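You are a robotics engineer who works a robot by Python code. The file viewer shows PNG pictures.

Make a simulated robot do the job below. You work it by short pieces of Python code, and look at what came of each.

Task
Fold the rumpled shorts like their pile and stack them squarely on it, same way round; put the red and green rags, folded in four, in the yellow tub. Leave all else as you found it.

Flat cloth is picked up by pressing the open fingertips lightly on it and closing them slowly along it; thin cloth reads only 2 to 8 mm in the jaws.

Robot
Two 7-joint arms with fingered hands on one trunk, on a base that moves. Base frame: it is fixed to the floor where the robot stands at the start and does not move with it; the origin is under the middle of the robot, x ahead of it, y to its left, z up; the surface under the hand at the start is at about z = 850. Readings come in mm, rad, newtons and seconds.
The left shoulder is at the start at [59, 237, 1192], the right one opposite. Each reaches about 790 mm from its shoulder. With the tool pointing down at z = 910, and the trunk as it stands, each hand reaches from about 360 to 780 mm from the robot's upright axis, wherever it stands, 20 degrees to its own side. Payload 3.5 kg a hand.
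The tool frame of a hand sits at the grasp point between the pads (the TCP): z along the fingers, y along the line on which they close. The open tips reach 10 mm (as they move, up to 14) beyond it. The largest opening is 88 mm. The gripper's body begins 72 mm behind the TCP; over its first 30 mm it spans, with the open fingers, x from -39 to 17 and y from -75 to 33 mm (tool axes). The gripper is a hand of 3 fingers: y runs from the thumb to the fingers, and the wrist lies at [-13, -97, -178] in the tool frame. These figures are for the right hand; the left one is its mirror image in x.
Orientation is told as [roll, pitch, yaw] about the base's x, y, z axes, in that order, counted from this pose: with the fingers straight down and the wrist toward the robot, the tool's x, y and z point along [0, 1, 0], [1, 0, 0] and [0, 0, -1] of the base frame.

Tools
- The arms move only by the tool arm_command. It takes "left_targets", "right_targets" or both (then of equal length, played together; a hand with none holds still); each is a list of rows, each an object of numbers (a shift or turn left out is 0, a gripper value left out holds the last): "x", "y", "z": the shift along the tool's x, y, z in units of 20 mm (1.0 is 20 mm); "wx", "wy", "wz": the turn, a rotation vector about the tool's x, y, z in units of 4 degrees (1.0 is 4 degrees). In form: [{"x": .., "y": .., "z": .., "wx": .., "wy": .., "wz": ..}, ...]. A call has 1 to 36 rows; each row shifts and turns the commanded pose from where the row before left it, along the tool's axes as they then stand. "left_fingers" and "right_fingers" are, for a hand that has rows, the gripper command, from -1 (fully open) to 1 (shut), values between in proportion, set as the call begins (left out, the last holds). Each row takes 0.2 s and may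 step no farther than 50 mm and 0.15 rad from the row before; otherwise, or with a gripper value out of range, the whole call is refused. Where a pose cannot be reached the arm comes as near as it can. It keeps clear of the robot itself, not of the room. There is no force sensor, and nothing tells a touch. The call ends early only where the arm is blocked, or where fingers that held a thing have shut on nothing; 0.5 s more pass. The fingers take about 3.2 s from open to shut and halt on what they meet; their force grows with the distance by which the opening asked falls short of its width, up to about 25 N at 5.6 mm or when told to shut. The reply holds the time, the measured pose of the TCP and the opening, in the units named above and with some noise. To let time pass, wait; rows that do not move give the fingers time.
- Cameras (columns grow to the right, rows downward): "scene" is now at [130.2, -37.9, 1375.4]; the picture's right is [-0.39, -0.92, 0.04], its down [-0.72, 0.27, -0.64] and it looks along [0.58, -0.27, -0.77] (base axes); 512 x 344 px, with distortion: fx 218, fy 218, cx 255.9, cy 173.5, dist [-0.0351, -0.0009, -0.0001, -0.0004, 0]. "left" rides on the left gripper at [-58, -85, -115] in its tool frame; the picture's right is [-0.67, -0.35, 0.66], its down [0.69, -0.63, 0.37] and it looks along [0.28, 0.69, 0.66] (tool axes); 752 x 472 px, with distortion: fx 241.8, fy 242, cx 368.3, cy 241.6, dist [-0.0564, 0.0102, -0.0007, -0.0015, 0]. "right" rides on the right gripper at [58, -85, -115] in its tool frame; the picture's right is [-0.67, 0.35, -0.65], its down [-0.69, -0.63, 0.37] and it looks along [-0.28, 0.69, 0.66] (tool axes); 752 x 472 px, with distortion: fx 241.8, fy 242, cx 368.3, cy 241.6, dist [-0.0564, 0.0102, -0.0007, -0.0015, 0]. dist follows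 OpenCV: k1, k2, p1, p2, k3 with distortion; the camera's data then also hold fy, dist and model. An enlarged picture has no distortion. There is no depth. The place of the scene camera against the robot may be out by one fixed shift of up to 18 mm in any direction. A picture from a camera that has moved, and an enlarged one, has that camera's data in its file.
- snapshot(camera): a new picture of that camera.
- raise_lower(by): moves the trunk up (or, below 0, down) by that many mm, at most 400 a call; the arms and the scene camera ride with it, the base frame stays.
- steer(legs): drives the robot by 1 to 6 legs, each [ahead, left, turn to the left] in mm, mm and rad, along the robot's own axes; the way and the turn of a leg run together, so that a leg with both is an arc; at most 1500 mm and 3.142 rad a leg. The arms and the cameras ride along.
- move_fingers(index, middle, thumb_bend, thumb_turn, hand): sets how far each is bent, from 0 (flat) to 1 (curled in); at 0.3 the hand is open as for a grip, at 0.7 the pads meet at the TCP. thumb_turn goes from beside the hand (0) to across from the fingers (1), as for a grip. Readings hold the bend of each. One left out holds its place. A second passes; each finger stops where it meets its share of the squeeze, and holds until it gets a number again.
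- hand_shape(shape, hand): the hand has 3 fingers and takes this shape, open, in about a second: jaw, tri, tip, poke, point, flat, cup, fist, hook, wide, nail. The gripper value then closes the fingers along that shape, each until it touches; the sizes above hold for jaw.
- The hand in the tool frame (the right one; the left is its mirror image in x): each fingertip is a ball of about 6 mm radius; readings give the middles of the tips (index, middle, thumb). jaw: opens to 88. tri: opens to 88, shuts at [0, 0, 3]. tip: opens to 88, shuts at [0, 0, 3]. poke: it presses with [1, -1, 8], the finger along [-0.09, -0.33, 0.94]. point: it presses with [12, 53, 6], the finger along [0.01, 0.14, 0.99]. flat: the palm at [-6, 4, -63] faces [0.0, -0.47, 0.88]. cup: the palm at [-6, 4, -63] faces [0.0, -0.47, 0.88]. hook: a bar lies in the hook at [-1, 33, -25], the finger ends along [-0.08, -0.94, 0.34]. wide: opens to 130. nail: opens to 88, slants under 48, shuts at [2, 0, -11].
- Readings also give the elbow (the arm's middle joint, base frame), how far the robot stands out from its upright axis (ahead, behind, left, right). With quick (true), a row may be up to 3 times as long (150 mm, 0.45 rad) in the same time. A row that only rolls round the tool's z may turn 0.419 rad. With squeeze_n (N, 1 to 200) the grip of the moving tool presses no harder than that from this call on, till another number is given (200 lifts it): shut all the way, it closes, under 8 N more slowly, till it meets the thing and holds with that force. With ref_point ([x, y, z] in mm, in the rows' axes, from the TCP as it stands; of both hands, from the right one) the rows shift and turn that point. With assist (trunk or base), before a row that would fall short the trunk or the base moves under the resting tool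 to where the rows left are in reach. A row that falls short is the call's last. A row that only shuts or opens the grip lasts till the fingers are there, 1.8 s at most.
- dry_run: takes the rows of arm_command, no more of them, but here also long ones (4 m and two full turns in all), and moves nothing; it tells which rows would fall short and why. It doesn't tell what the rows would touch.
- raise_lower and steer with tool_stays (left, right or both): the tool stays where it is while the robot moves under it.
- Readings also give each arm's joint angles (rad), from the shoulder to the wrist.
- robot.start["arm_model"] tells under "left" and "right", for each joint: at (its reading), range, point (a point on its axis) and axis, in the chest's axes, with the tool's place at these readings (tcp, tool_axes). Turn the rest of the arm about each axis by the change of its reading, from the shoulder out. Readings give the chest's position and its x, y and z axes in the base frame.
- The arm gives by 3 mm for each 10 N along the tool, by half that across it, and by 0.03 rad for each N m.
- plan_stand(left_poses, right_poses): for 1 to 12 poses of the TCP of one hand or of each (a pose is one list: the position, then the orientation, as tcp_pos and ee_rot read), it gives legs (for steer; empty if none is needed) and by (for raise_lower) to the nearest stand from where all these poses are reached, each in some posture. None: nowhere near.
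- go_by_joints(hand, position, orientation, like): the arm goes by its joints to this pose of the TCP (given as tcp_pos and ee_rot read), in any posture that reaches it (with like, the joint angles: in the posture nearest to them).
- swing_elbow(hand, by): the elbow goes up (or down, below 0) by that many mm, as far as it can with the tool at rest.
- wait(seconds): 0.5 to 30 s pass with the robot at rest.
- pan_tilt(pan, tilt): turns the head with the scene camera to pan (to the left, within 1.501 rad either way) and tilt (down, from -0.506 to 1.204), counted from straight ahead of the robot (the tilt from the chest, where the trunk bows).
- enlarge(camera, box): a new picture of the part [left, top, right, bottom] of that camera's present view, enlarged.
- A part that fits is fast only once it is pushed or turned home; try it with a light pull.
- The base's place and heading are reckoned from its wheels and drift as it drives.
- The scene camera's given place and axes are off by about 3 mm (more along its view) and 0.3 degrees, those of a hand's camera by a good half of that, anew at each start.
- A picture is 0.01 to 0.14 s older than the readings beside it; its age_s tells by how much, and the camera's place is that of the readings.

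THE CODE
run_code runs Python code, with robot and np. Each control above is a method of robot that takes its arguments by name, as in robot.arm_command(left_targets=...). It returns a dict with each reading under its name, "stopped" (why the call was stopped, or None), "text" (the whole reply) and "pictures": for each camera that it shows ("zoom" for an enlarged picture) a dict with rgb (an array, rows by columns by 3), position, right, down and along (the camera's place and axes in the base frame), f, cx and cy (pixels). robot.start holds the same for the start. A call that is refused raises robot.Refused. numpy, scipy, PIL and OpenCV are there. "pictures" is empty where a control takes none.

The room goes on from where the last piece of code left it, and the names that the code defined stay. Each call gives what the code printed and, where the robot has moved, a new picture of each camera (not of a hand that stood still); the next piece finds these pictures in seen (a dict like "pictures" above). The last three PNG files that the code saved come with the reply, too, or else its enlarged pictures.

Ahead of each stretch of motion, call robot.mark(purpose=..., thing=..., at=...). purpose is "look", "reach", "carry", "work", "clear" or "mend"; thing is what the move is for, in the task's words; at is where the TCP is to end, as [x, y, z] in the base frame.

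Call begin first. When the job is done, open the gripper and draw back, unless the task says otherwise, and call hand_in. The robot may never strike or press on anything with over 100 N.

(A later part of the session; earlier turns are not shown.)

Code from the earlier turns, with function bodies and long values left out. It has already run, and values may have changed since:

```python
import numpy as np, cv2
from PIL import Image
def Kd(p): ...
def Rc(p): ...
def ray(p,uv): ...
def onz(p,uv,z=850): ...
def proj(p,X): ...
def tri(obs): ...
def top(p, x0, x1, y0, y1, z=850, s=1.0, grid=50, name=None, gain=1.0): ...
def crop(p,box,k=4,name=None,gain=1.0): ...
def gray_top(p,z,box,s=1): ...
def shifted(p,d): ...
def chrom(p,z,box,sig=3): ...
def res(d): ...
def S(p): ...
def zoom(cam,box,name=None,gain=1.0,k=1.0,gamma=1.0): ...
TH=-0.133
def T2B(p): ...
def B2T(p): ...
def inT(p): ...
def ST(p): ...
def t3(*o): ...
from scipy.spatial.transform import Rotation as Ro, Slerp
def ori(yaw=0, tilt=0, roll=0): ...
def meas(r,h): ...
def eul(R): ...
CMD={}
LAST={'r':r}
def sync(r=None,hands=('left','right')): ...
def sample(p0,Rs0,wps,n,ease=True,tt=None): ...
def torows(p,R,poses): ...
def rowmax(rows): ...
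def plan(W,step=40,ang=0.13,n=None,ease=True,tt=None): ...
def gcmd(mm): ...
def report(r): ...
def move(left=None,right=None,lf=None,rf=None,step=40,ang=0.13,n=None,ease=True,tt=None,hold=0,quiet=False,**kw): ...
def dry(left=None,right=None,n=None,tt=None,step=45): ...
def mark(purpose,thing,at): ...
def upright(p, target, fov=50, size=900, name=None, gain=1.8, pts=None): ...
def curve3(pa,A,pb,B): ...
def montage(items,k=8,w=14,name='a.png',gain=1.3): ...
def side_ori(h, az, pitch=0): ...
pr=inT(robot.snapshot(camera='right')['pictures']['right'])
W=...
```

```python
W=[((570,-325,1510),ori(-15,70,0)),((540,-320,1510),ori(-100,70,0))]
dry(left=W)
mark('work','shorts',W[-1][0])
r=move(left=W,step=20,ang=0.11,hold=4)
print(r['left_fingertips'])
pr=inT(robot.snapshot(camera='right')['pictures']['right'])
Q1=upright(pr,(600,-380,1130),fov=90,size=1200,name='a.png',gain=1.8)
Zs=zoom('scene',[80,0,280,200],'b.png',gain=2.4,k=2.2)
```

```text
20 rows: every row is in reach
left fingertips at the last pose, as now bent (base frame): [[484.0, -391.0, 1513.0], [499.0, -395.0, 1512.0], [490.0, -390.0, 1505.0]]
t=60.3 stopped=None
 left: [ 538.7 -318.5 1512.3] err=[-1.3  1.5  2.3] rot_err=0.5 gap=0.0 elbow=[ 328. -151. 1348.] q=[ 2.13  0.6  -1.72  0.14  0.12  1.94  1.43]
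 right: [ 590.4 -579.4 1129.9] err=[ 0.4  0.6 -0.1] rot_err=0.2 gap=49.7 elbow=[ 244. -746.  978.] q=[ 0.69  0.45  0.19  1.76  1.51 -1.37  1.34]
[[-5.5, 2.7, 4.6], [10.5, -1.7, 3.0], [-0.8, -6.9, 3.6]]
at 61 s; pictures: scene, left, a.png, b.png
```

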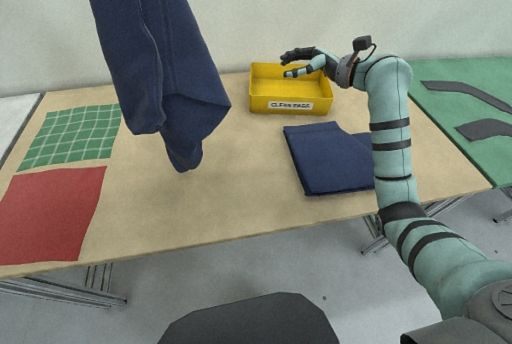

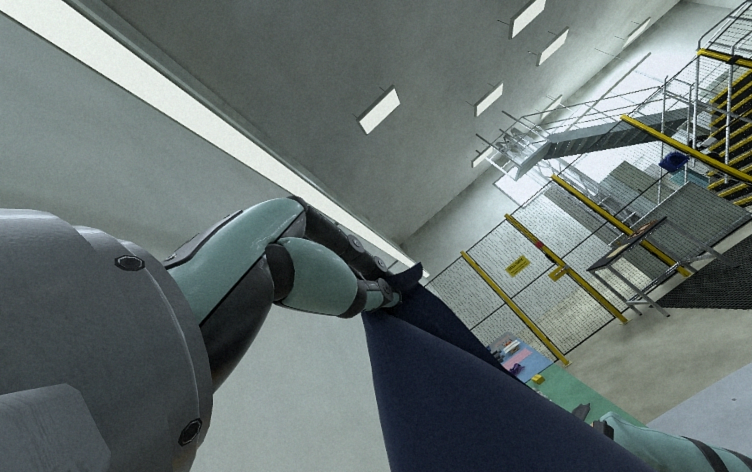

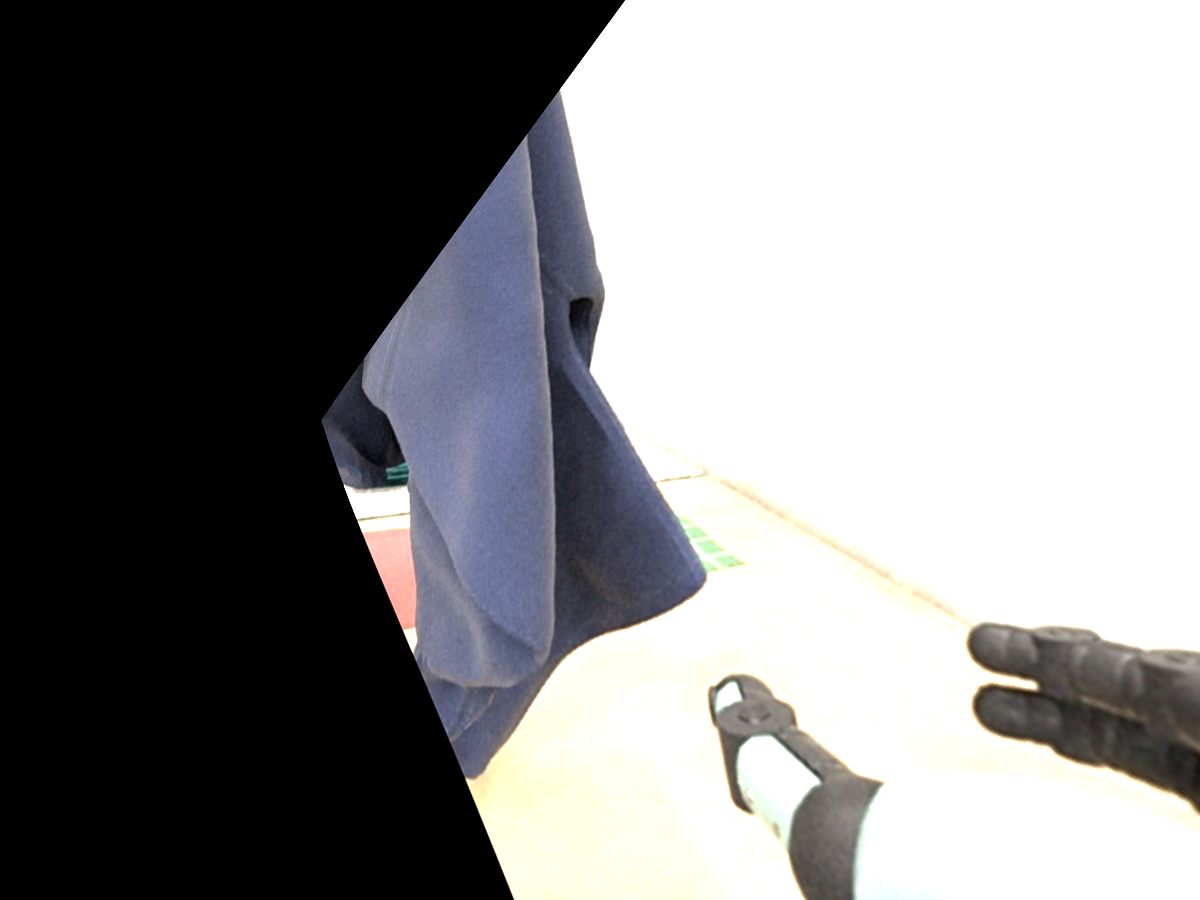

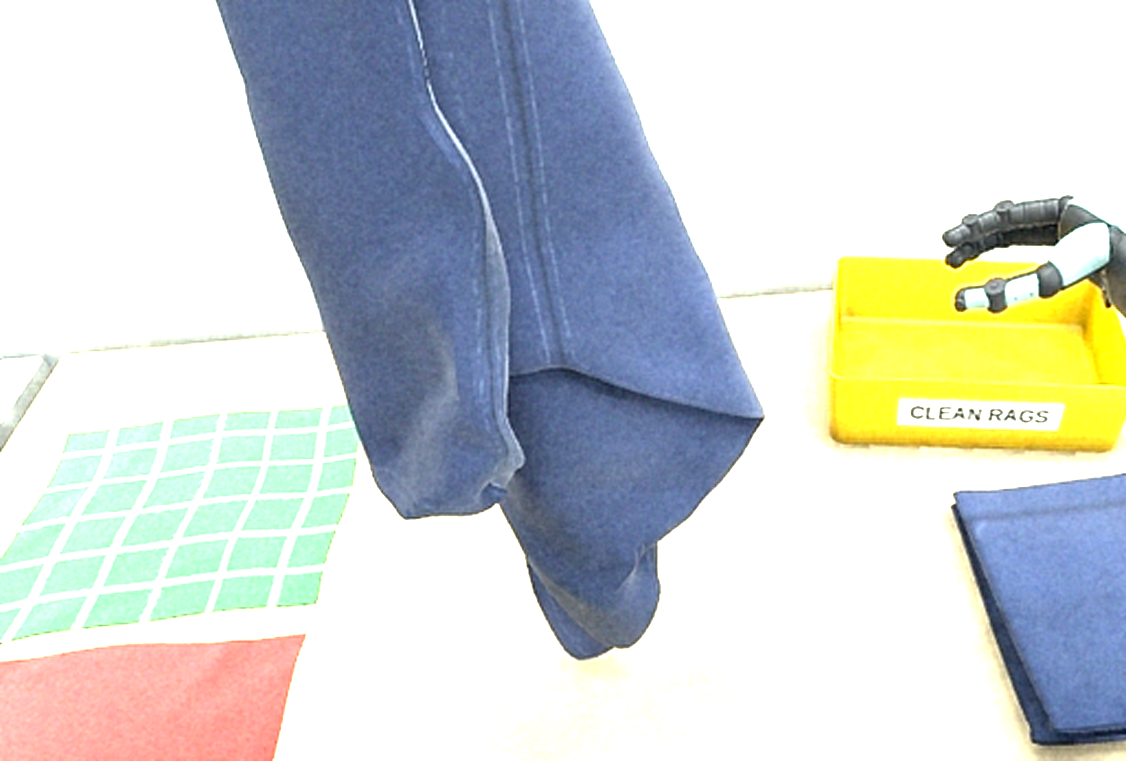

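```python
W=[((560,-310,1510),side_ori('left',-85,0))]
dry(left=W)
mark('work','shorts',W[-1][0])
r=move(left=W,step=20,ang=0.11,hold=4)
print(r['left_fingertips'])
pr=inT(robot.snapshot(camera='right')['pictures']['right'])
Q1=upright(pr,(600,-380,1130),fov=90,size=1200,name='a.png',gain=1.8)
Zs=zoom('scene',[80,0,280,200],'b.png',gain=2.4,k=2.2)
```

```text
14 rows: every row is in reach
left fingertips at the last pose, as now bent (base frame): [[513.0, -385.0, 1516.0], [509.0, -384.0, 1501.0], [503.0, -385.0, 1512.0]]
t=67.7 stopped=None
 left: [ 556.7 -310.2 1510.8] err=[-3.3 -0.2  0.8] rot_err=0.6 gap=0.0 elbow=[ 166.  -52. 1473.] q=[ 2.84  1.02 -2.56  1.43  0.9   0.53  3.01]
 right: [ 590.3 -579.2 1130.1] err=[0.3 0.8 0.1] rot_err=0.2 gap=49.7 elbow=[ 244. -746.  979.] q=[ 0.69  0.45  0.19  1.75  1.51 -1.36  1.34]
[[-5.5, 2.7, 4.6], [9.3, -0.2, 3.3], [-0.6, -5.6, 4.3]]
at 68 s; pictures: scene, left, a.png, b.png
```

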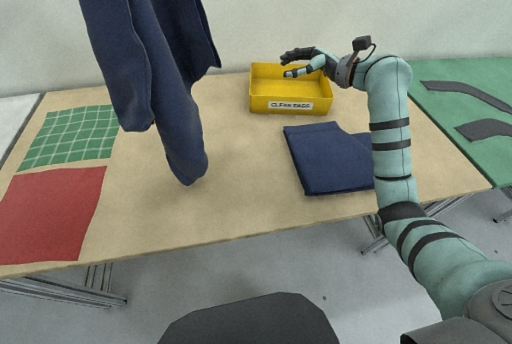

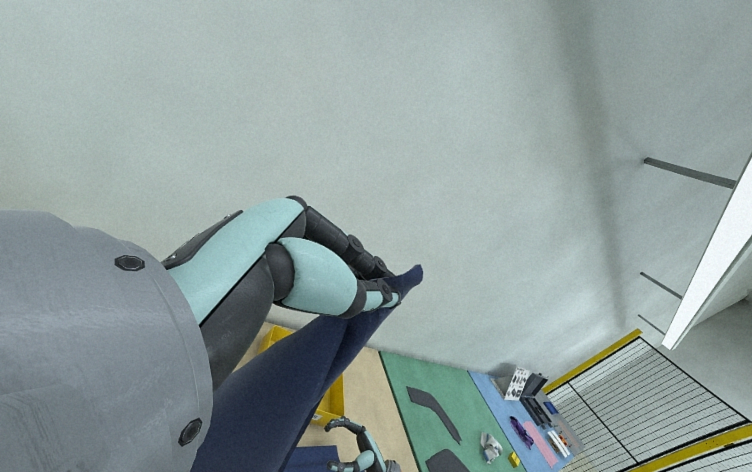

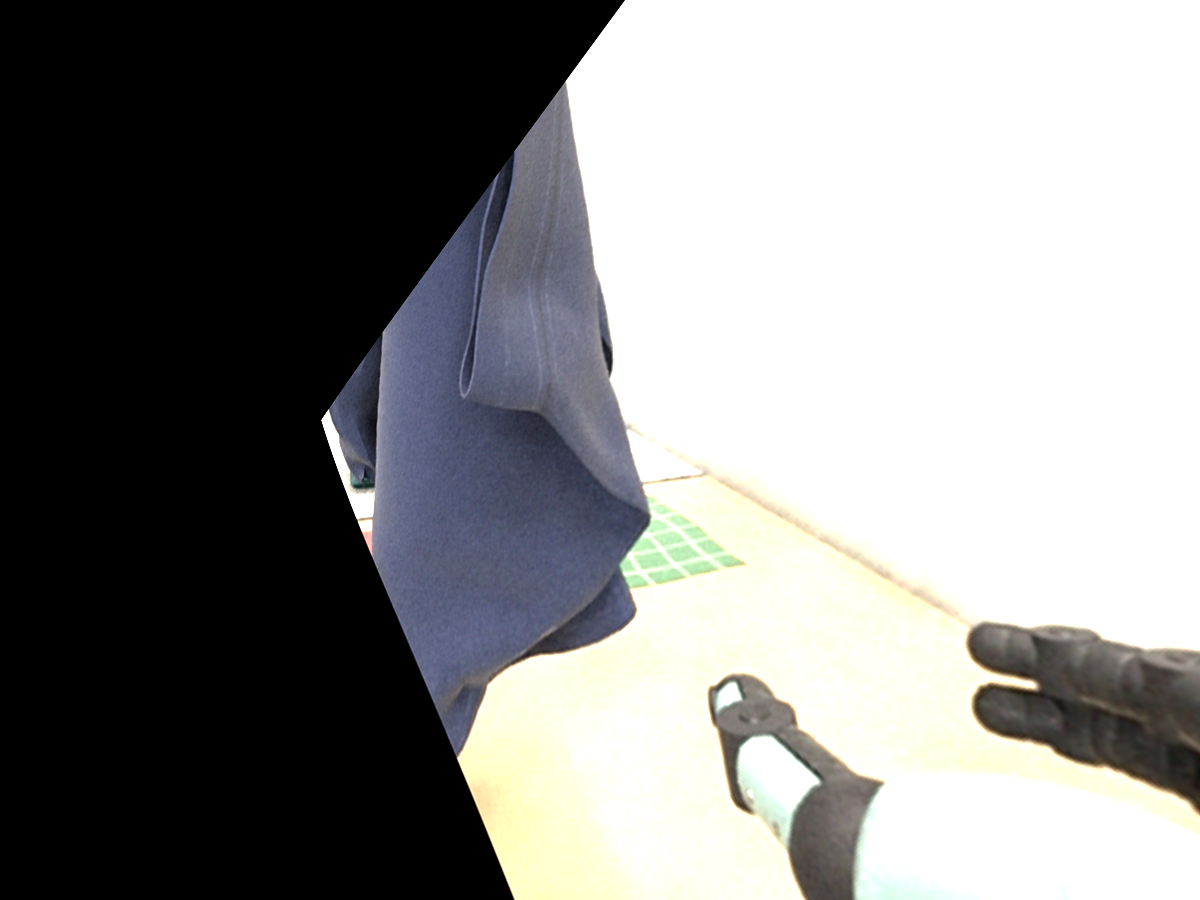

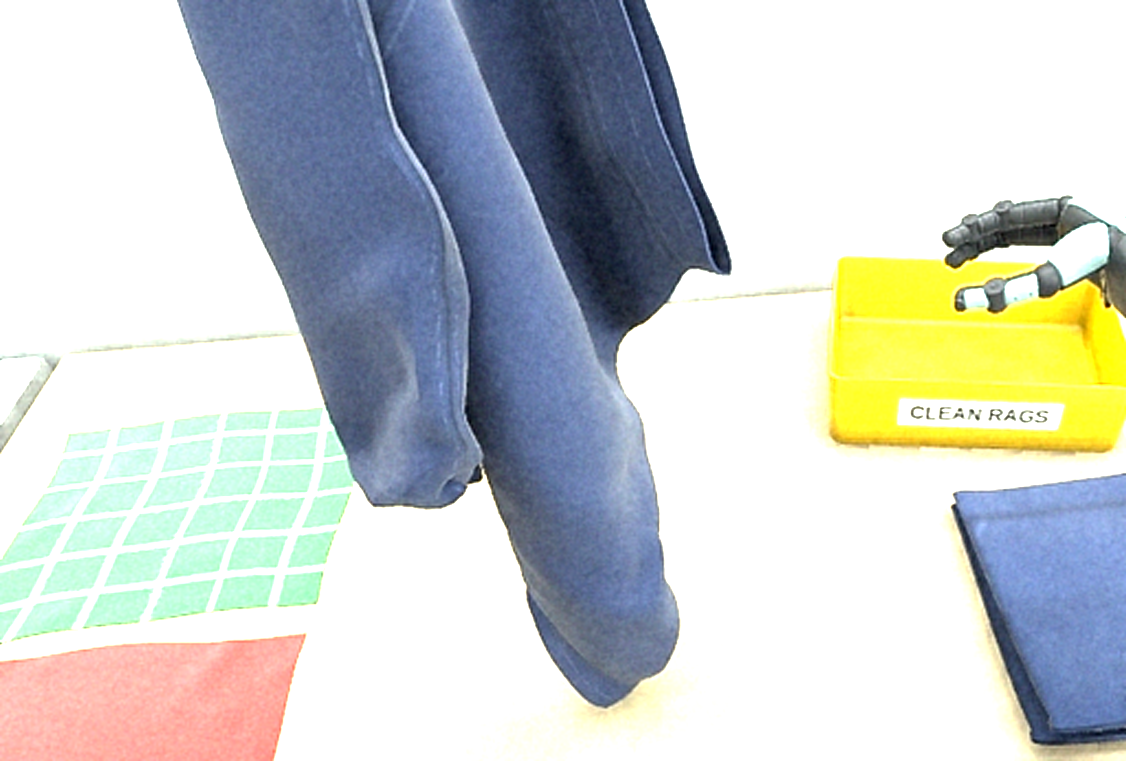

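```python
Zr=zoom('right',[60,200,260,400]);Zs2=zoom('scene',[180,10,250,90],'b.png',gain=2.8,k=2)
Q2=upright(inT(Zr),(570,-410,1170),fov=36,size=1000,name='a.png',gain=2.2)
s1=ST(Zs)
print('B',t3((Q1,(465,398)),(s1,np.array((724,273))/2.2)))
print('lower edge',curve3(Q1,[(480,403),(500,408),(520,411),(541,412),(560,432)],s1,np.array([(724,273),(700,268),(685,272),(672,296),(650,317),(625,335),(615,360),(620,385)])/2.2))
print('near rim',curve3(Q1,[(461,370),(467,340),(473,300),(480,240)],s1,np.array([(722,272),(705,235),(690,190),(662,130),(645,70),(622,0)])/2.2))
print('far rim',curve3(Q1,[(473,370),(478,330),(483,280),(497,230)],s1,np.array([(730,270),(722,235),(700,185),(683,125),(665,60),(645,0)])/2.2))
```

```text
B (array([ 525., -432., 1174.]), array([1.7, 1.7]))
lower edge [[ 534.4 -407.4 1165.     0. ]
 [ 542.7 -408.7 1162.4    0. ]
 [ 545.9 -431.4 1165.4    0. ]
 [ 556.9 -422.6 1162.3    0. ]
 [ 569.2 -409.3 1149.5    0. ]]
near rim [[ 5.2420e+02 -4.2940e+02  1.1826e+03  1.0000e-01]
 [ 5.2770e+02 -4.2540e+02  1.1934e+03  1.0000e-01]
 [ 5.3140e+02 -4.2220e+02  1.2080e+03  0.0000e+00]
 [ 5.3670e+02 -4.1470e+02  1.2302e+03  0.0000e+00]]
far rim [[ 5.2780e+02 -4.3460e+02  1.1831e+03  0.0000e+00]
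 [ 5.3100e+02 -4.3160e+02  1.1975e+03  1.0000e-01]
 [ 5.3490e+02 -4.2580e+02  1.2153e+03  1.0000e-01]
 [ 5.4180e+02 -4.2260e+02  1.2335e+03  0.0000e+00]]
at 70 s; pictures: b.png, a.png
```

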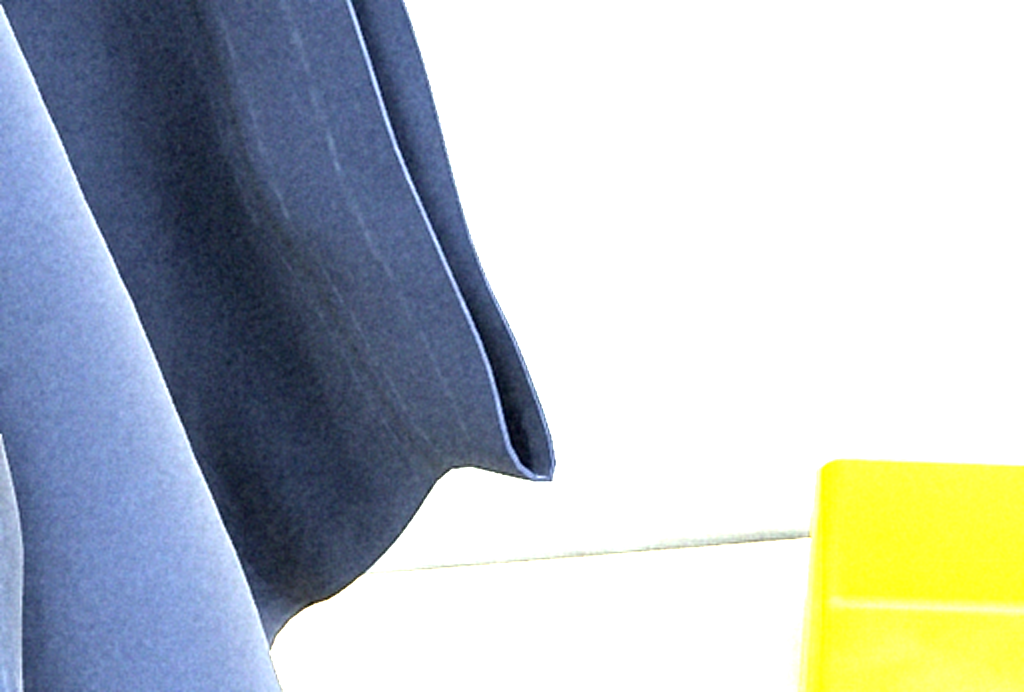

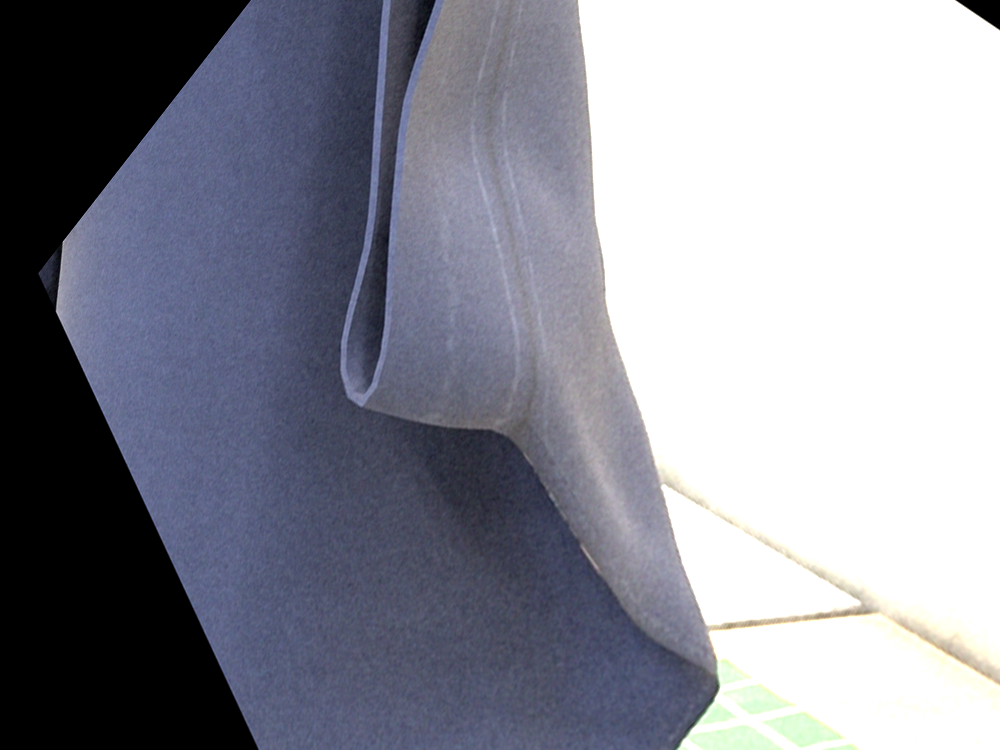

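```python
s2=ST(Zs2)
B=t3((Q2,(360,403)),(s2,np.array((545,479))/2));print('B',B)
print('seam end',t3((Q2,(505,432)),(s2,np.array((452,467))/2)))
print('hip',t3((Q2,(718,685)),(s2,np.array((272,640))/2)))
for az in (35,45):
    R=side_ori('right',az,15)
    g=np.array([543,-414,1187.])
    dry(right=[(g-R[:,2]*70+np.array([0,-10,0]),R),(g,R)])
```

```text
B (array([ 541., -430., 1171.]), array([0.7, 0.7]))
seam end (array([ 571., -409., 1160.]), array([0.6, 0.6]))
hip (array([ 642., -348., 1080.]), array([1.7, 1.7]))
10 rows: every row is in reach
right fingertips at the last pose, as now bent (base frame): [[500.0, -506.0, 1192.0], [497.0, -509.0, 1179.0], [470.0, -453.0, 1188.0]]
8 rows: every row is in reach
right fingertips at the last pose, as now bent (base frame): [[504.0, -502.0, 1192.0], [501.0, -506.0, 1179.0], [465.0, -455.0, 1188.0]]
at 70 s; pictures: scene
```

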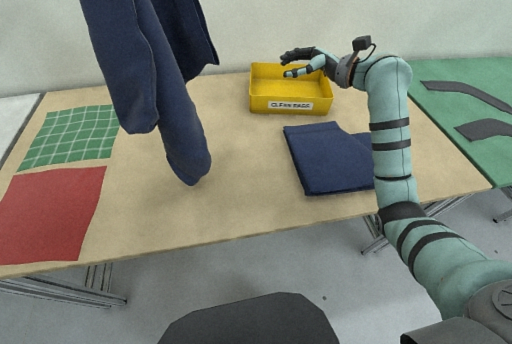

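```python
r=robot.wait(seconds=3);LAST['r']=r
ims=[]
for i in range(3):
    Zr=zoom('right',[60,200,260,400]);Zs2=zoom('scene',[180,10,250,90])
    Q2=upright(inT(Zr),(570,-410,1170),fov=36,size=1000,name='a.png',gain=2.2)
    m=cv2.resize(Zs2['rgb'],None,fx=2,fy=2);ims.append(m[300:600,400:650])
Image.fromarray(np.clip(np.hstack(ims)*2.0,0,255).astype(np.uint8)).save('c.png')
Image.fromarray(np.clip(m*2.5,0,255).astype(np.uint8)).save('b.png')
```

```text
at 73 s; pictures: scene, a.png, c.png, b.png
```

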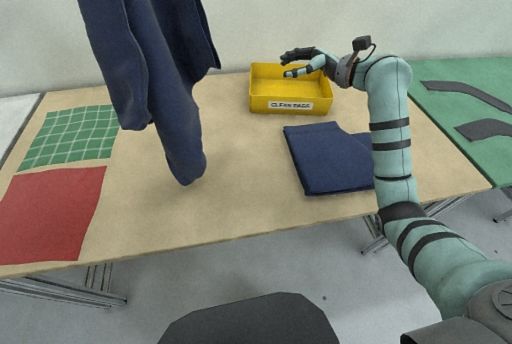

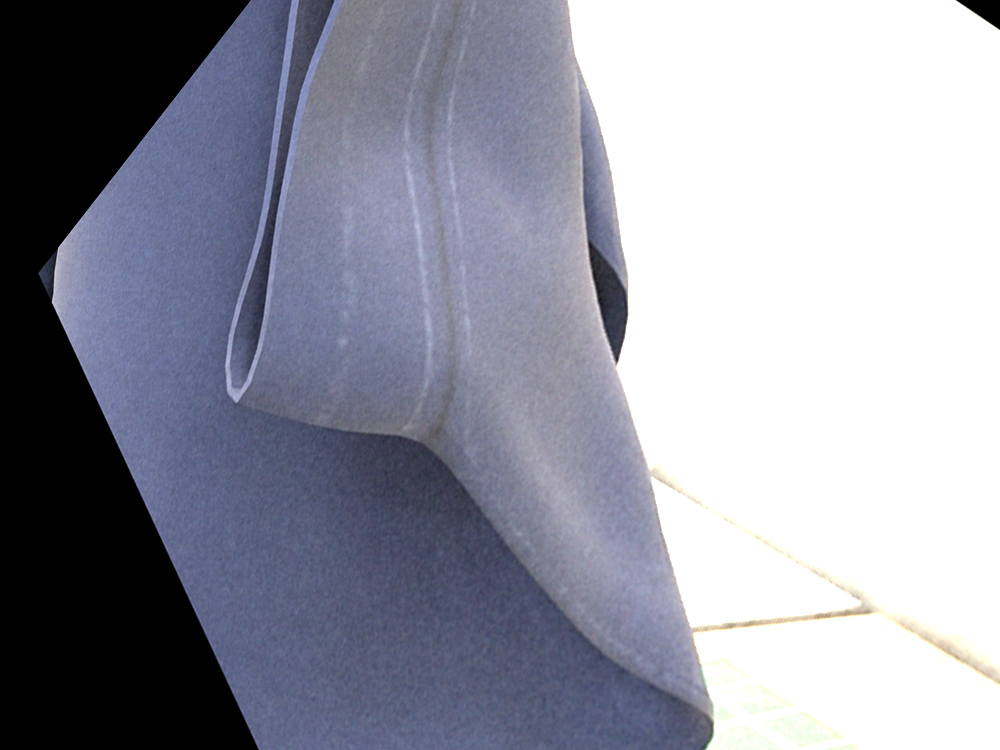

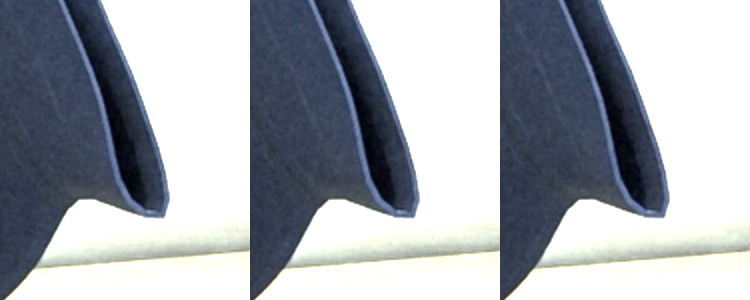

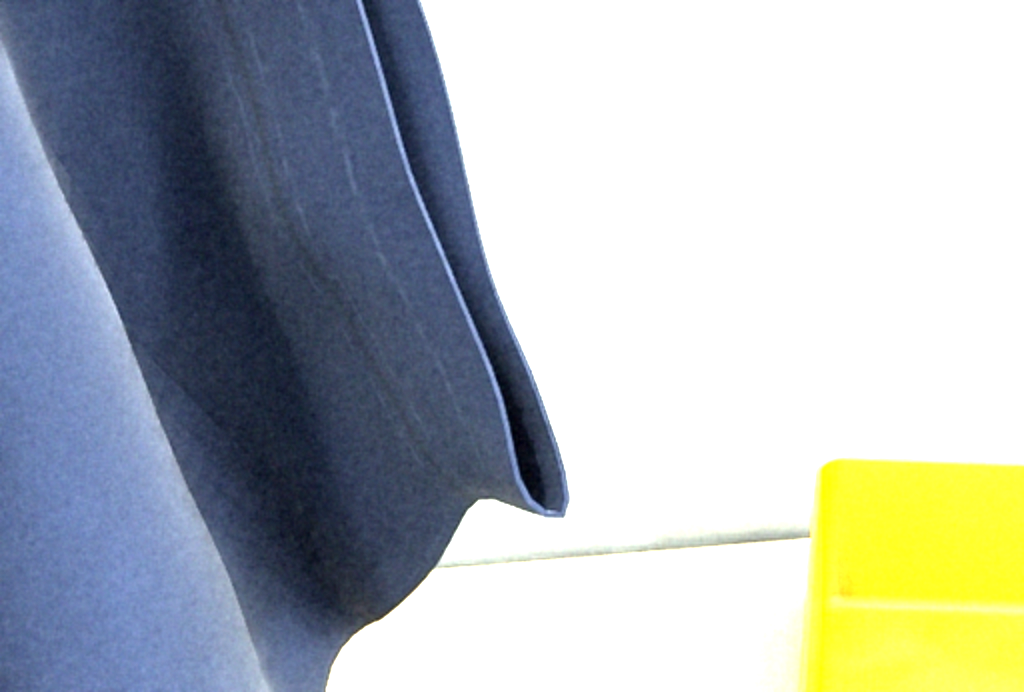

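```python
s2=ST(Zs2)
print('B',t3((Q2,(236,402)),(s2,np.array((555,515))/2)),'seam end',t3((Q2,(415,438)),(s2,np.array((482,499))/2)))
Rg=side_ori('right',40,15);g=np.array([556,-416,1185.])
W=[(g-Rg[:,2]*75+np.array([3,-6,0]),Rg),(g,Rg)]
mark('reach','second waist corner of the shorts',g)
r=move(right=W,rf=58,n=14,tt=[9,14])
Zr=zoom('right',[250,190,450,390])
Q2=upright(inT(Zr),g,fov=45,size=1000,name='a.png',gain=2.2)
Zs2=zoom('scene',[170,10,260,100],'b.png',gain=2.4,k=2)
```

```text
B (array([ 522., -430., 1173.]), array([1., 1.])) seam end (array([ 554., -415., 1161.]), array([0.5, 0.5]))
t=75.8 stopped=None
 left: [ 556.2 -308.8 1511. ] err=[-3.8  1.2  1. ] rot_err=0.6 gap=0.0 elbow=[ 166.  -52. 1473.] q=[ 2.84  1.02 -2.56  1.43  0.9   0.53  3.01]
 right: [ 555.3 -414.4 1184.8] err=[-0.7  1.6 -0.2] rot_err=0.2 gap=59.6 elbow=[ 293. -628. 1000.] q=[ 0.94  0.16 -0.45  2.07  0.35 -1.94  2.66]
at 76 s; pictures: scene, right, a.png, b.png
```

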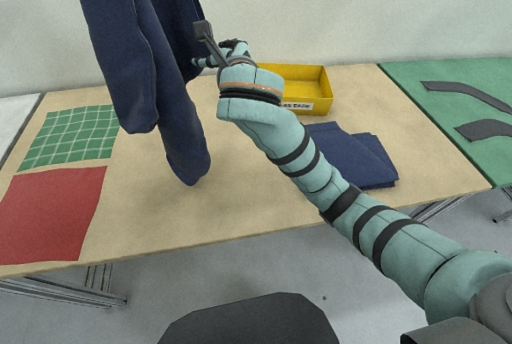

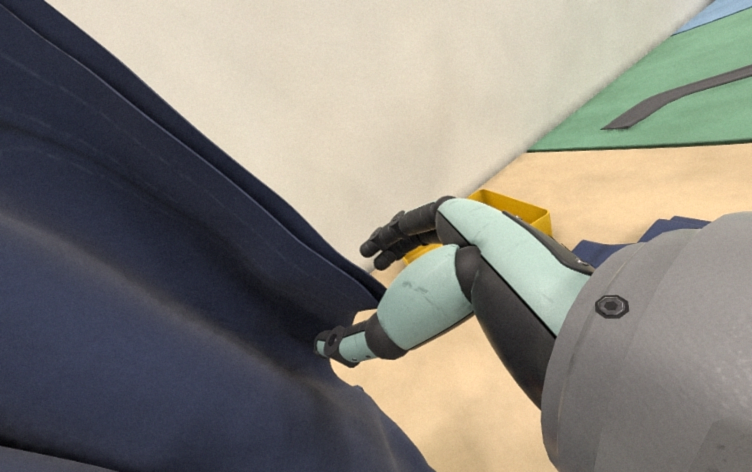

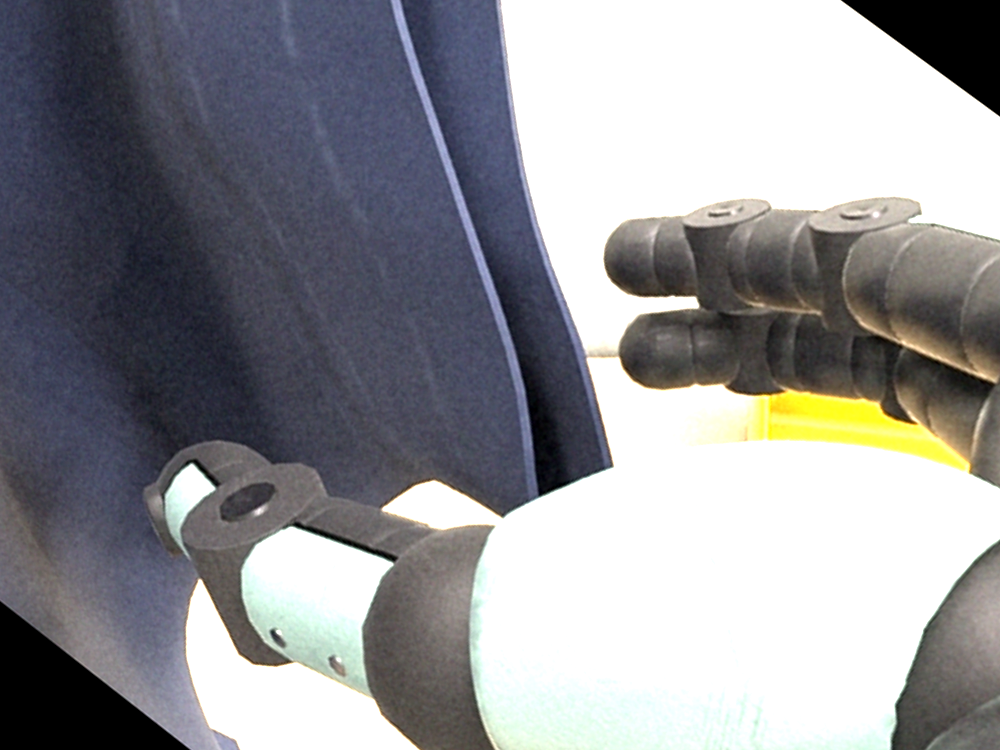

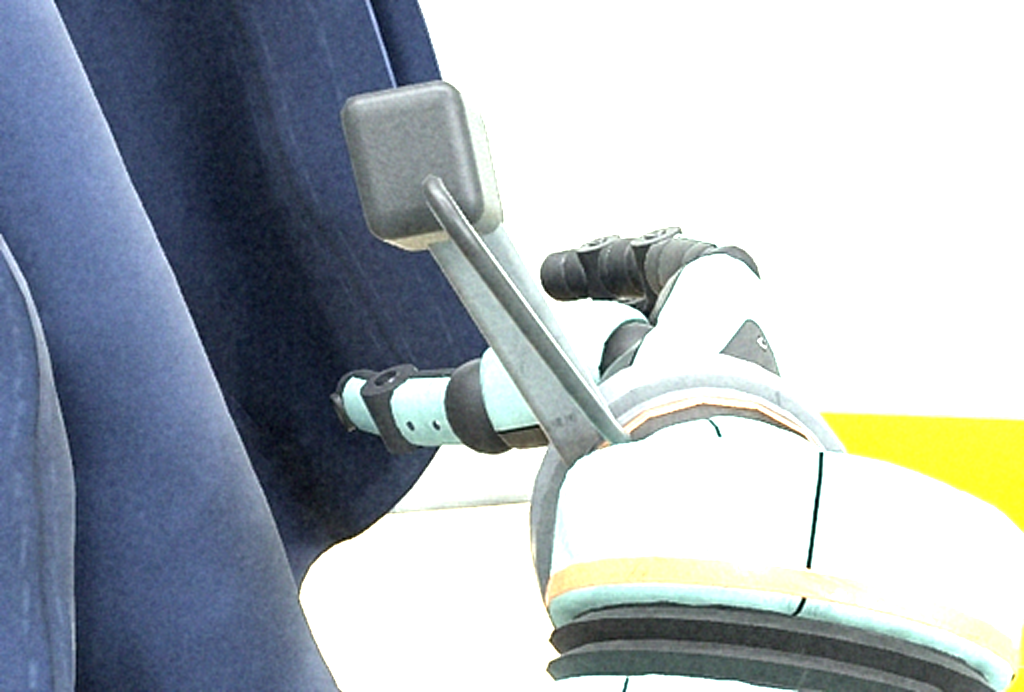

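```python
g2=g+Rg[:,2]*4
mark('reach','second waist corner of the shorts',g2)
r=move(right=[(g2,Rg)],rf=0,n=2,hold=10)
print(r['right_fingertips'])
Zr=zoom('right',[250,190,450,390])
Q2=upright(inT(Zr),g,fov=45,size=1000,name='a.png',gain=2.2)
```

```text
t=79.8 stopped=None
 left: [ 556.2 -308.7 1511. ] err=[-3.8  1.3  1. ] rot_err=0.6 gap=0.0 elbow=[ 166.  -52. 1473.] q=[ 2.84  1.02 -2.56  1.43  0.9   0.53  3.01]
 right: [ 557.7 -412.8 1185.2] err=[-1.3  0.7  1.2] rot_err=0.2 gap=0.0 elbow=[ 294. -627. 1002.] q=[ 0.94  0.16 -0.45  2.06  0.35 -1.93  2.66]
[[5.5, 1.8, 2.4], [-10.2, 0.1, 3.1], [0.1, -8.9, 4.4]]
at 80 s; pictures: scene, right, a.png
```

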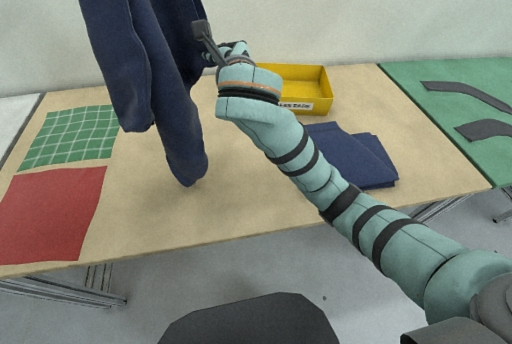

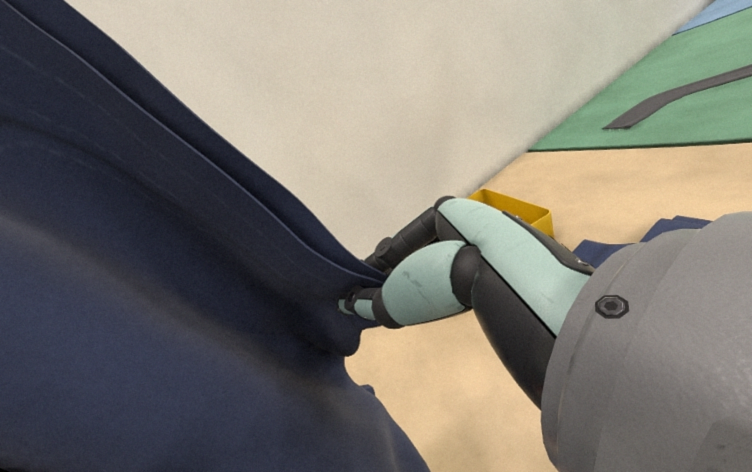

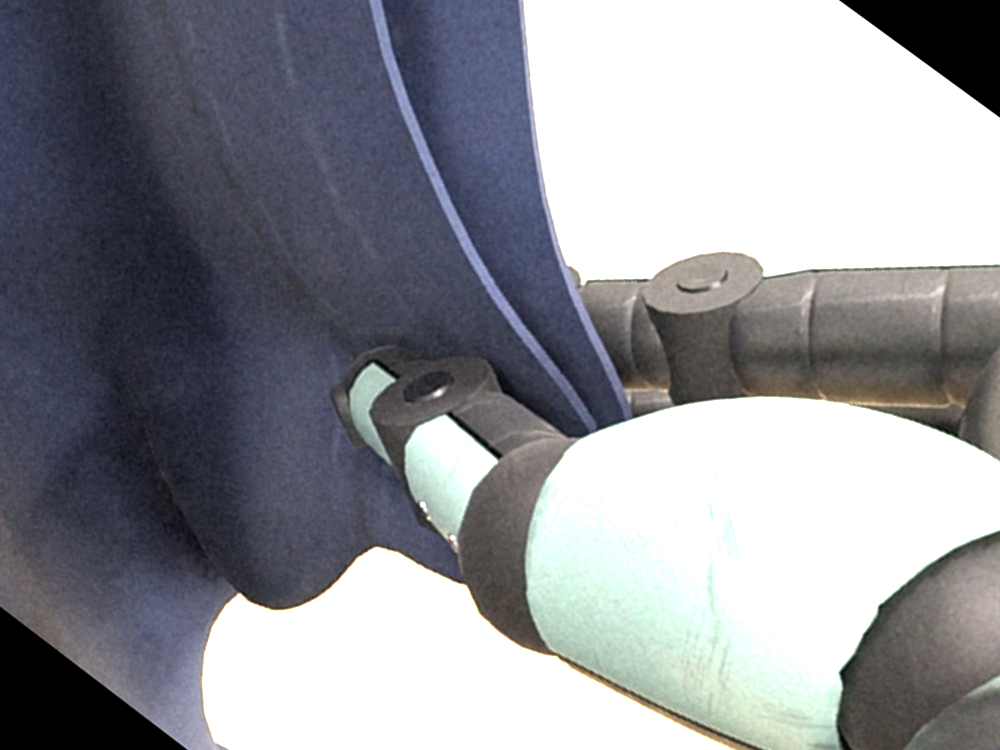

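```python
def slerpR(A,B,t): return Slerp([0,1],Ro.from_matrix([A,B]))(t).as_matrix()
RL=side_ori('left',-80,-5);RR=ori(5,50,5)
WL=[((535,-228,1470),slerpR(CMD['left'][1],RL,.5)),((500,-170,1370),RL)]
WR=[((535,-487,1280),slerpR(CMD['right'][1],RR,.5)),((500,-500,1370),RR)]
dry(left=WL,right=WR,tt=[1,2])
ps,_=plan({'left':WL,'right':WR},n=16,tt=[1,2])
print([round(float(np.linalg.norm(a[0]-b[0]))) for a,b in zip(ps['left'],ps['right'])])
```

```text
12 rows: every row is in reach
left fingertips at the last pose, as now bent (base frame): [[472.0, -238.0, 1376.0], [469.0, -239.0, 1361.0], [463.0, -239.0, 1372.0]]
right fingertips at the last pose, as now bent (base frame): [[431.0, -555.0, 1371.0], [430.0, -571.0, 1369.0], [425.0, -560.0, 1362.0]]
[340, 336, 331, 328, 326, 325, 323, 321, 319, 318, 317, 318, 320, 324, 328, 330]
at 80 s; pictures: scene
```

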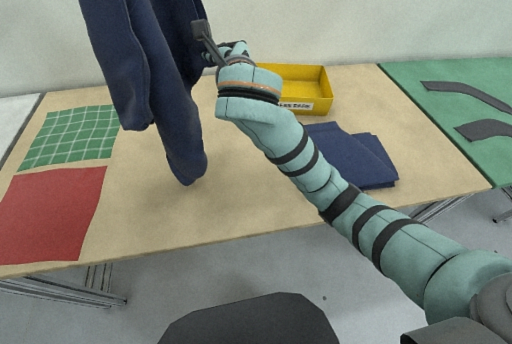

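```python
mark('work','shorts',(500,-335,1370))
r=move(left=WL,right=WR,tt=[1,2],n=18,hold=3)
r=robot.pan_tilt(pan=0.08,tilt=0.62);LAST['r']=r
print(r['left_fingertips'],r['right_fingertips'])
```

```text
t=85.4 stopped=None
 left: [ 495.  -170.7 1370.8] err=[-5.  -0.7  0.8] rot_err=0.4 gap=0.0 elbow=[ 106.  108. 1330.] q=[ 2.61  1.78 -2.3   1.99  0.66  0.24  2.83]
 right: [ 498.7 -499.1 1371.2] err=[-1.3  0.9  1.2] rot_err=0.2 gap=0.0 elbow=[ 349. -728. 1196.] q=[ 1.47  0.67 -0.28  2.14  1.2  -2.2   1.59]
[[-5.5, 2.7, 4.6], [9.3, -0.2, 3.3], [-0.6, -5.6, 4.3]] [[5.5, 1.8, 2.4], [-10.2, 0.1, 3.1], [-0.5, -8.5, 2.8]]
at 87 s; pictures: scene, right, left
```

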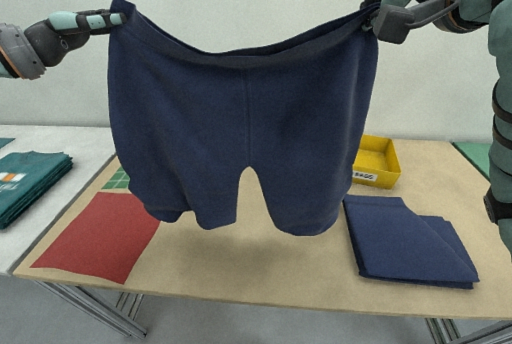

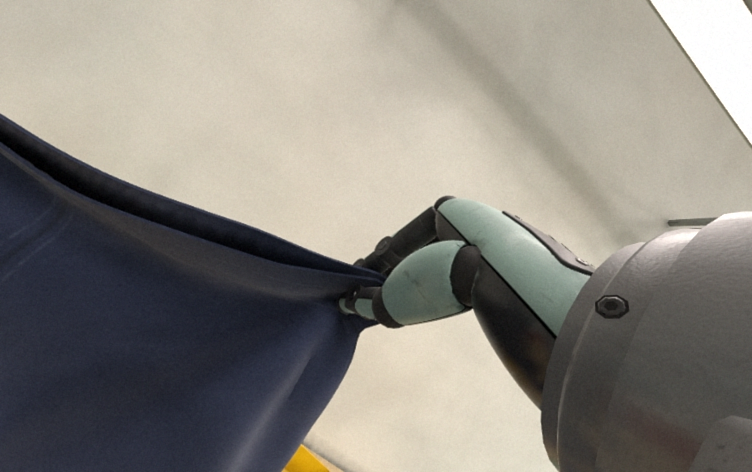

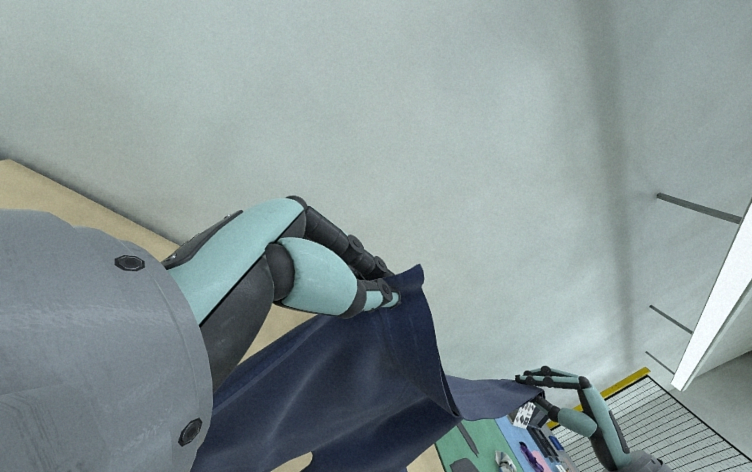

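```python
Zs=zoom('scene',[90,0,400,250],'a.png',gain=2.3,k=2.4)
def onu(p,uv,u):
    v=ray(p,uv);o=np.array(p['position'],float);return o+v*((u-o[0])/v[:,0])[:,None]
ps=ST(robot.snapshot(camera='scene')['pictures']['scene'])
print(onu(ps,[(248,166),(236,222),(203,229),(160,221),(128,185),(110,100),(378,60),(352,190),(330,233),(277,230),(247,68)],498).round())
Zl=zoom('left',[330,240,580,472],'b.png',gain=2.5,k=1.3)
```

```text
[[ 498. -340. 1115.]
 [ 498. -301.  917.]
 [ 498. -202.  872.]
 [ 498.  -81.  896.]
 [ 498.  -43. 1037.]
 [ 498.  -98. 1252.]
 [ 498. -532. 1322.]
 [ 498. -567. 1061.]
 [ 498. -556.  893.]
 [ 498. -413.  892.]
 [ 498. -345. 1307.]]
at 88 s; pictures: a.png, b.png
```

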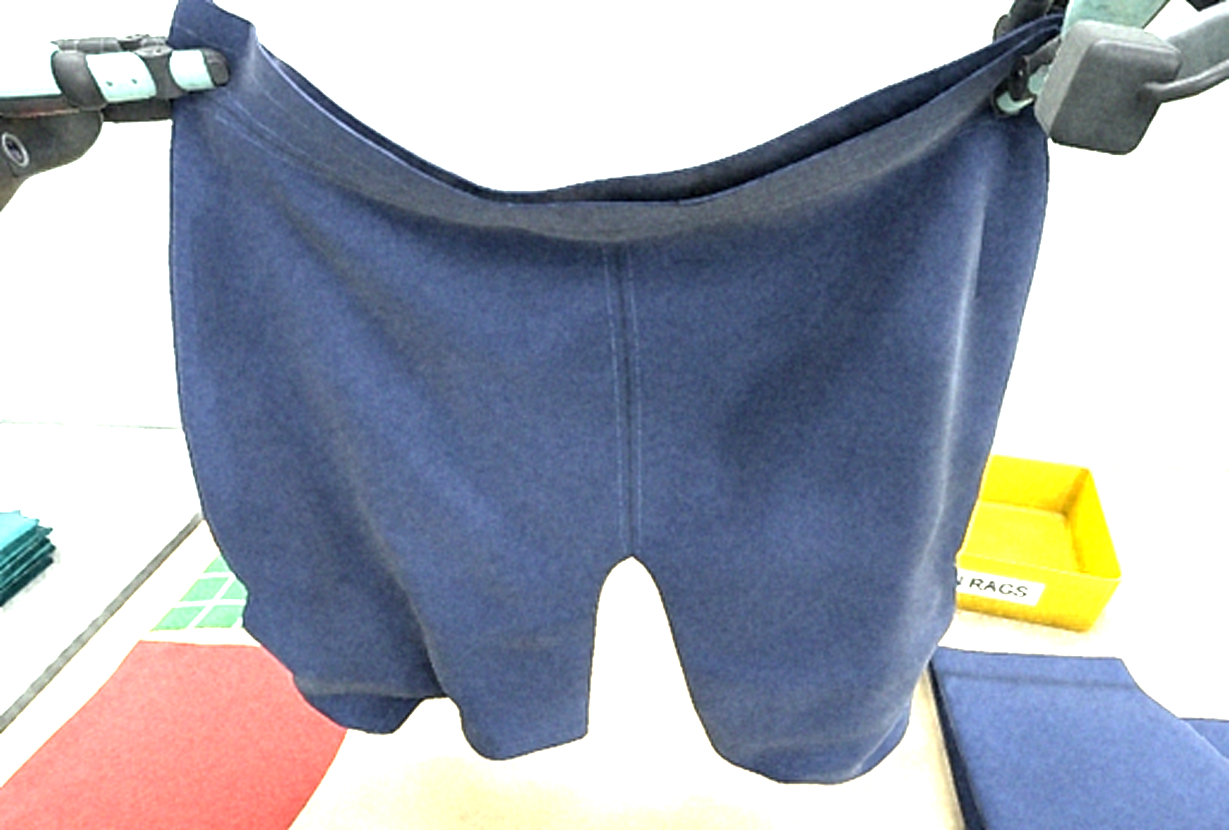

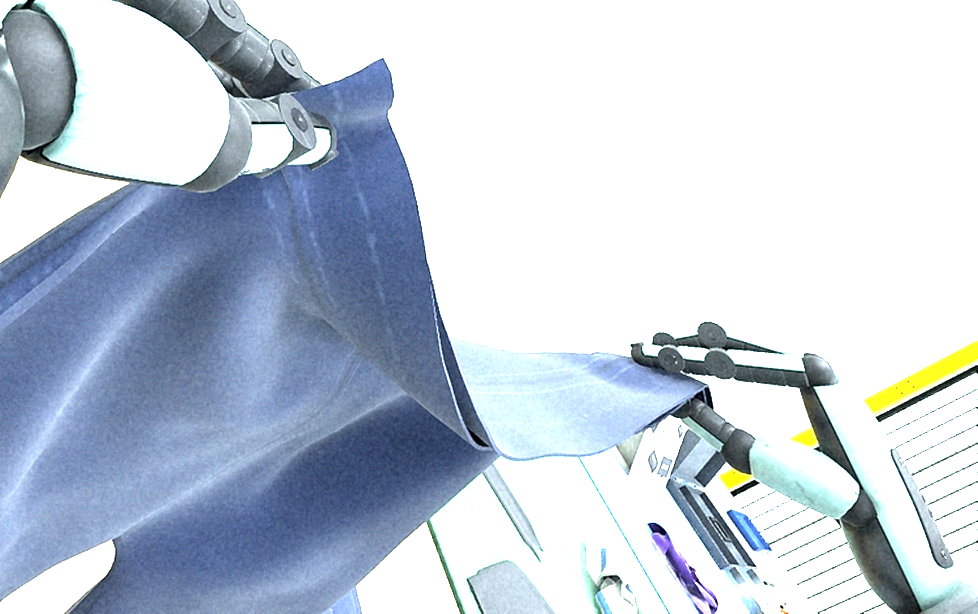

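```python
def base(r=None):
    r=r or LAST['r'];b=r['robot x, y, heading'];return np.r_[B2T([b[0],b[1],0])[:2],b[2]-TH]
def drive(du,dv,dth=0,**kw):
    b=base();c,s=np.cos(b[2]+dth/2),np.sin(b[2]+dth/2)
    r=robot.steer(legs=[[float(c*du+s*dv),float(-s*du+c*dv),float(dth)]],**kw);LAST['r']=r
    sync(r);print('base',base().round(3),'stands out',r['stands out']);report(r)
    if r['stopped']: print(r['text'])
    return r
def sup(R,deg): return R@Ro.from_euler('z',-deg,degrees=True).as_matrix()
print(base())
mark('work','shorts',(360,-270,1370))
r=drive(-140,65)
```

```text
[-1.43350041e-01 -4.02372551e+02 -2.00000000e-03]
base [-136.884 -333.497    0.   ] stands out [530.0, 260.0, 580.0, 400.0]
t=90.5 stopped=None
 left: [ 360.  -108.  1370.9] err=[0. 0. 0.] rot_err=0.0 gap=0.0 elbow=[ -28.  171. 1331.] q=[ 2.6   1.78 -2.29  1.99  0.68  0.24  2.82]
 right: [ 362.6 -435.9 1371.5] err=[0. 0. 0.] rot_err=0.0 gap=0.0 elbow=[ 212. -666. 1196.] q=[ 1.46  0.67 -0.28  2.14  1.2  -2.2   1.59]
at 91 s; pictures: scene, right, left
```

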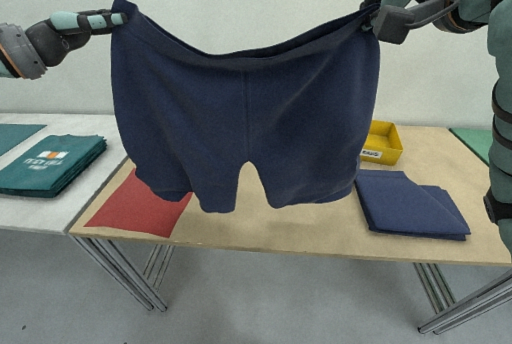

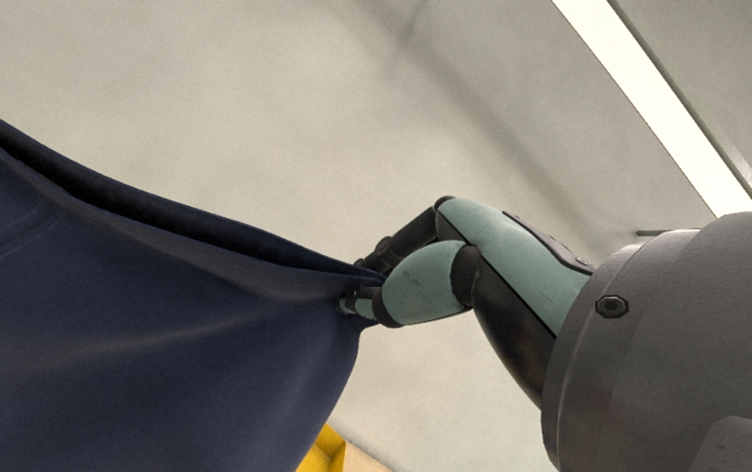

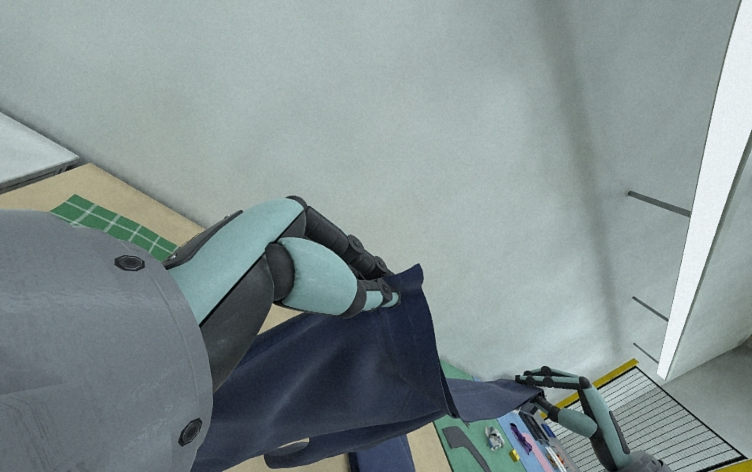

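```python
def body_pts(h,gap=0):
    s=1 if h=='right' else -1
    g=gap/2+7
    P=[[x*s,y,z] for x in(-39,17) for y in(-75,33) for z in(-72,-102)]
    P+=[[x*s,y,z] for x in(-24,20) for y,z in((g+6,0),(-g-6,0),(g+28,-45),(-g-28,-45))]
    P+=[[58*s+dx,-85+dy,-115+dz] for dx in(-20,20) for dy in(-20,20) for dz in(-25,5)]
    P+=[[-13*s+dx,-97+dy,-178+dz] for dx,dy,dz in np.r_[np.eye(3),-np.eye(3)]*60]
    return np.array(P,float)
def lowest(h,p,R,gap=0): return (body_pts(h,gap)@R.T+p)[:,2].min()
RL4=sup(side_ori('left',-15,42),35)
WL=[((278,-160,1350),side_ori('left',-80,0)),((280,-160,1100),side_ori('left',-75,8)),((410,-162,960),sup(side_ori('left',-45,28),30)),((570,-165,892),RL4)]
WR=[((278,-510,1350),ori(18,32,5)),((280,-510,1100),ori(15,8,0)),((410,-508,955),ori(5,8)),((570,-505,880),ori(0,3))]
tt=[4,11,17,23]
dry(left=WL,right=WR,tt=tt,n=30)
print(lowest('left',*WL[-1]),lowest('left',*WL[-2]))
```

```text
30 rows: left hand would fall short: row 3, 4, 5, 8, 21, 22, 23, 24, 25, 26, 27, 28, 29, 30 (row 3: joint 1, 3, 7 at its end (1 is at the shoulder); short by 12.0 mm and 0.017 rad; another posture of the arm reaches the last pose; with assist the robot looks for a place from which the rows are in reach)
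left fingertips at the last pose, as now bent (base frame): [[551.0, -235.0, 891.0], [539.0, -242.0, 884.0], [548.0, -244.0, 893.0]]
right fingertips at the last pose, as now bent (base frame): [[502.0, -570.0, 876.0], [498.0, -586.0, 877.0], [491.0, -575.0, 876.0]]
871.8487788392072 935.9091195513894
at 94 s; pictures: scene
```

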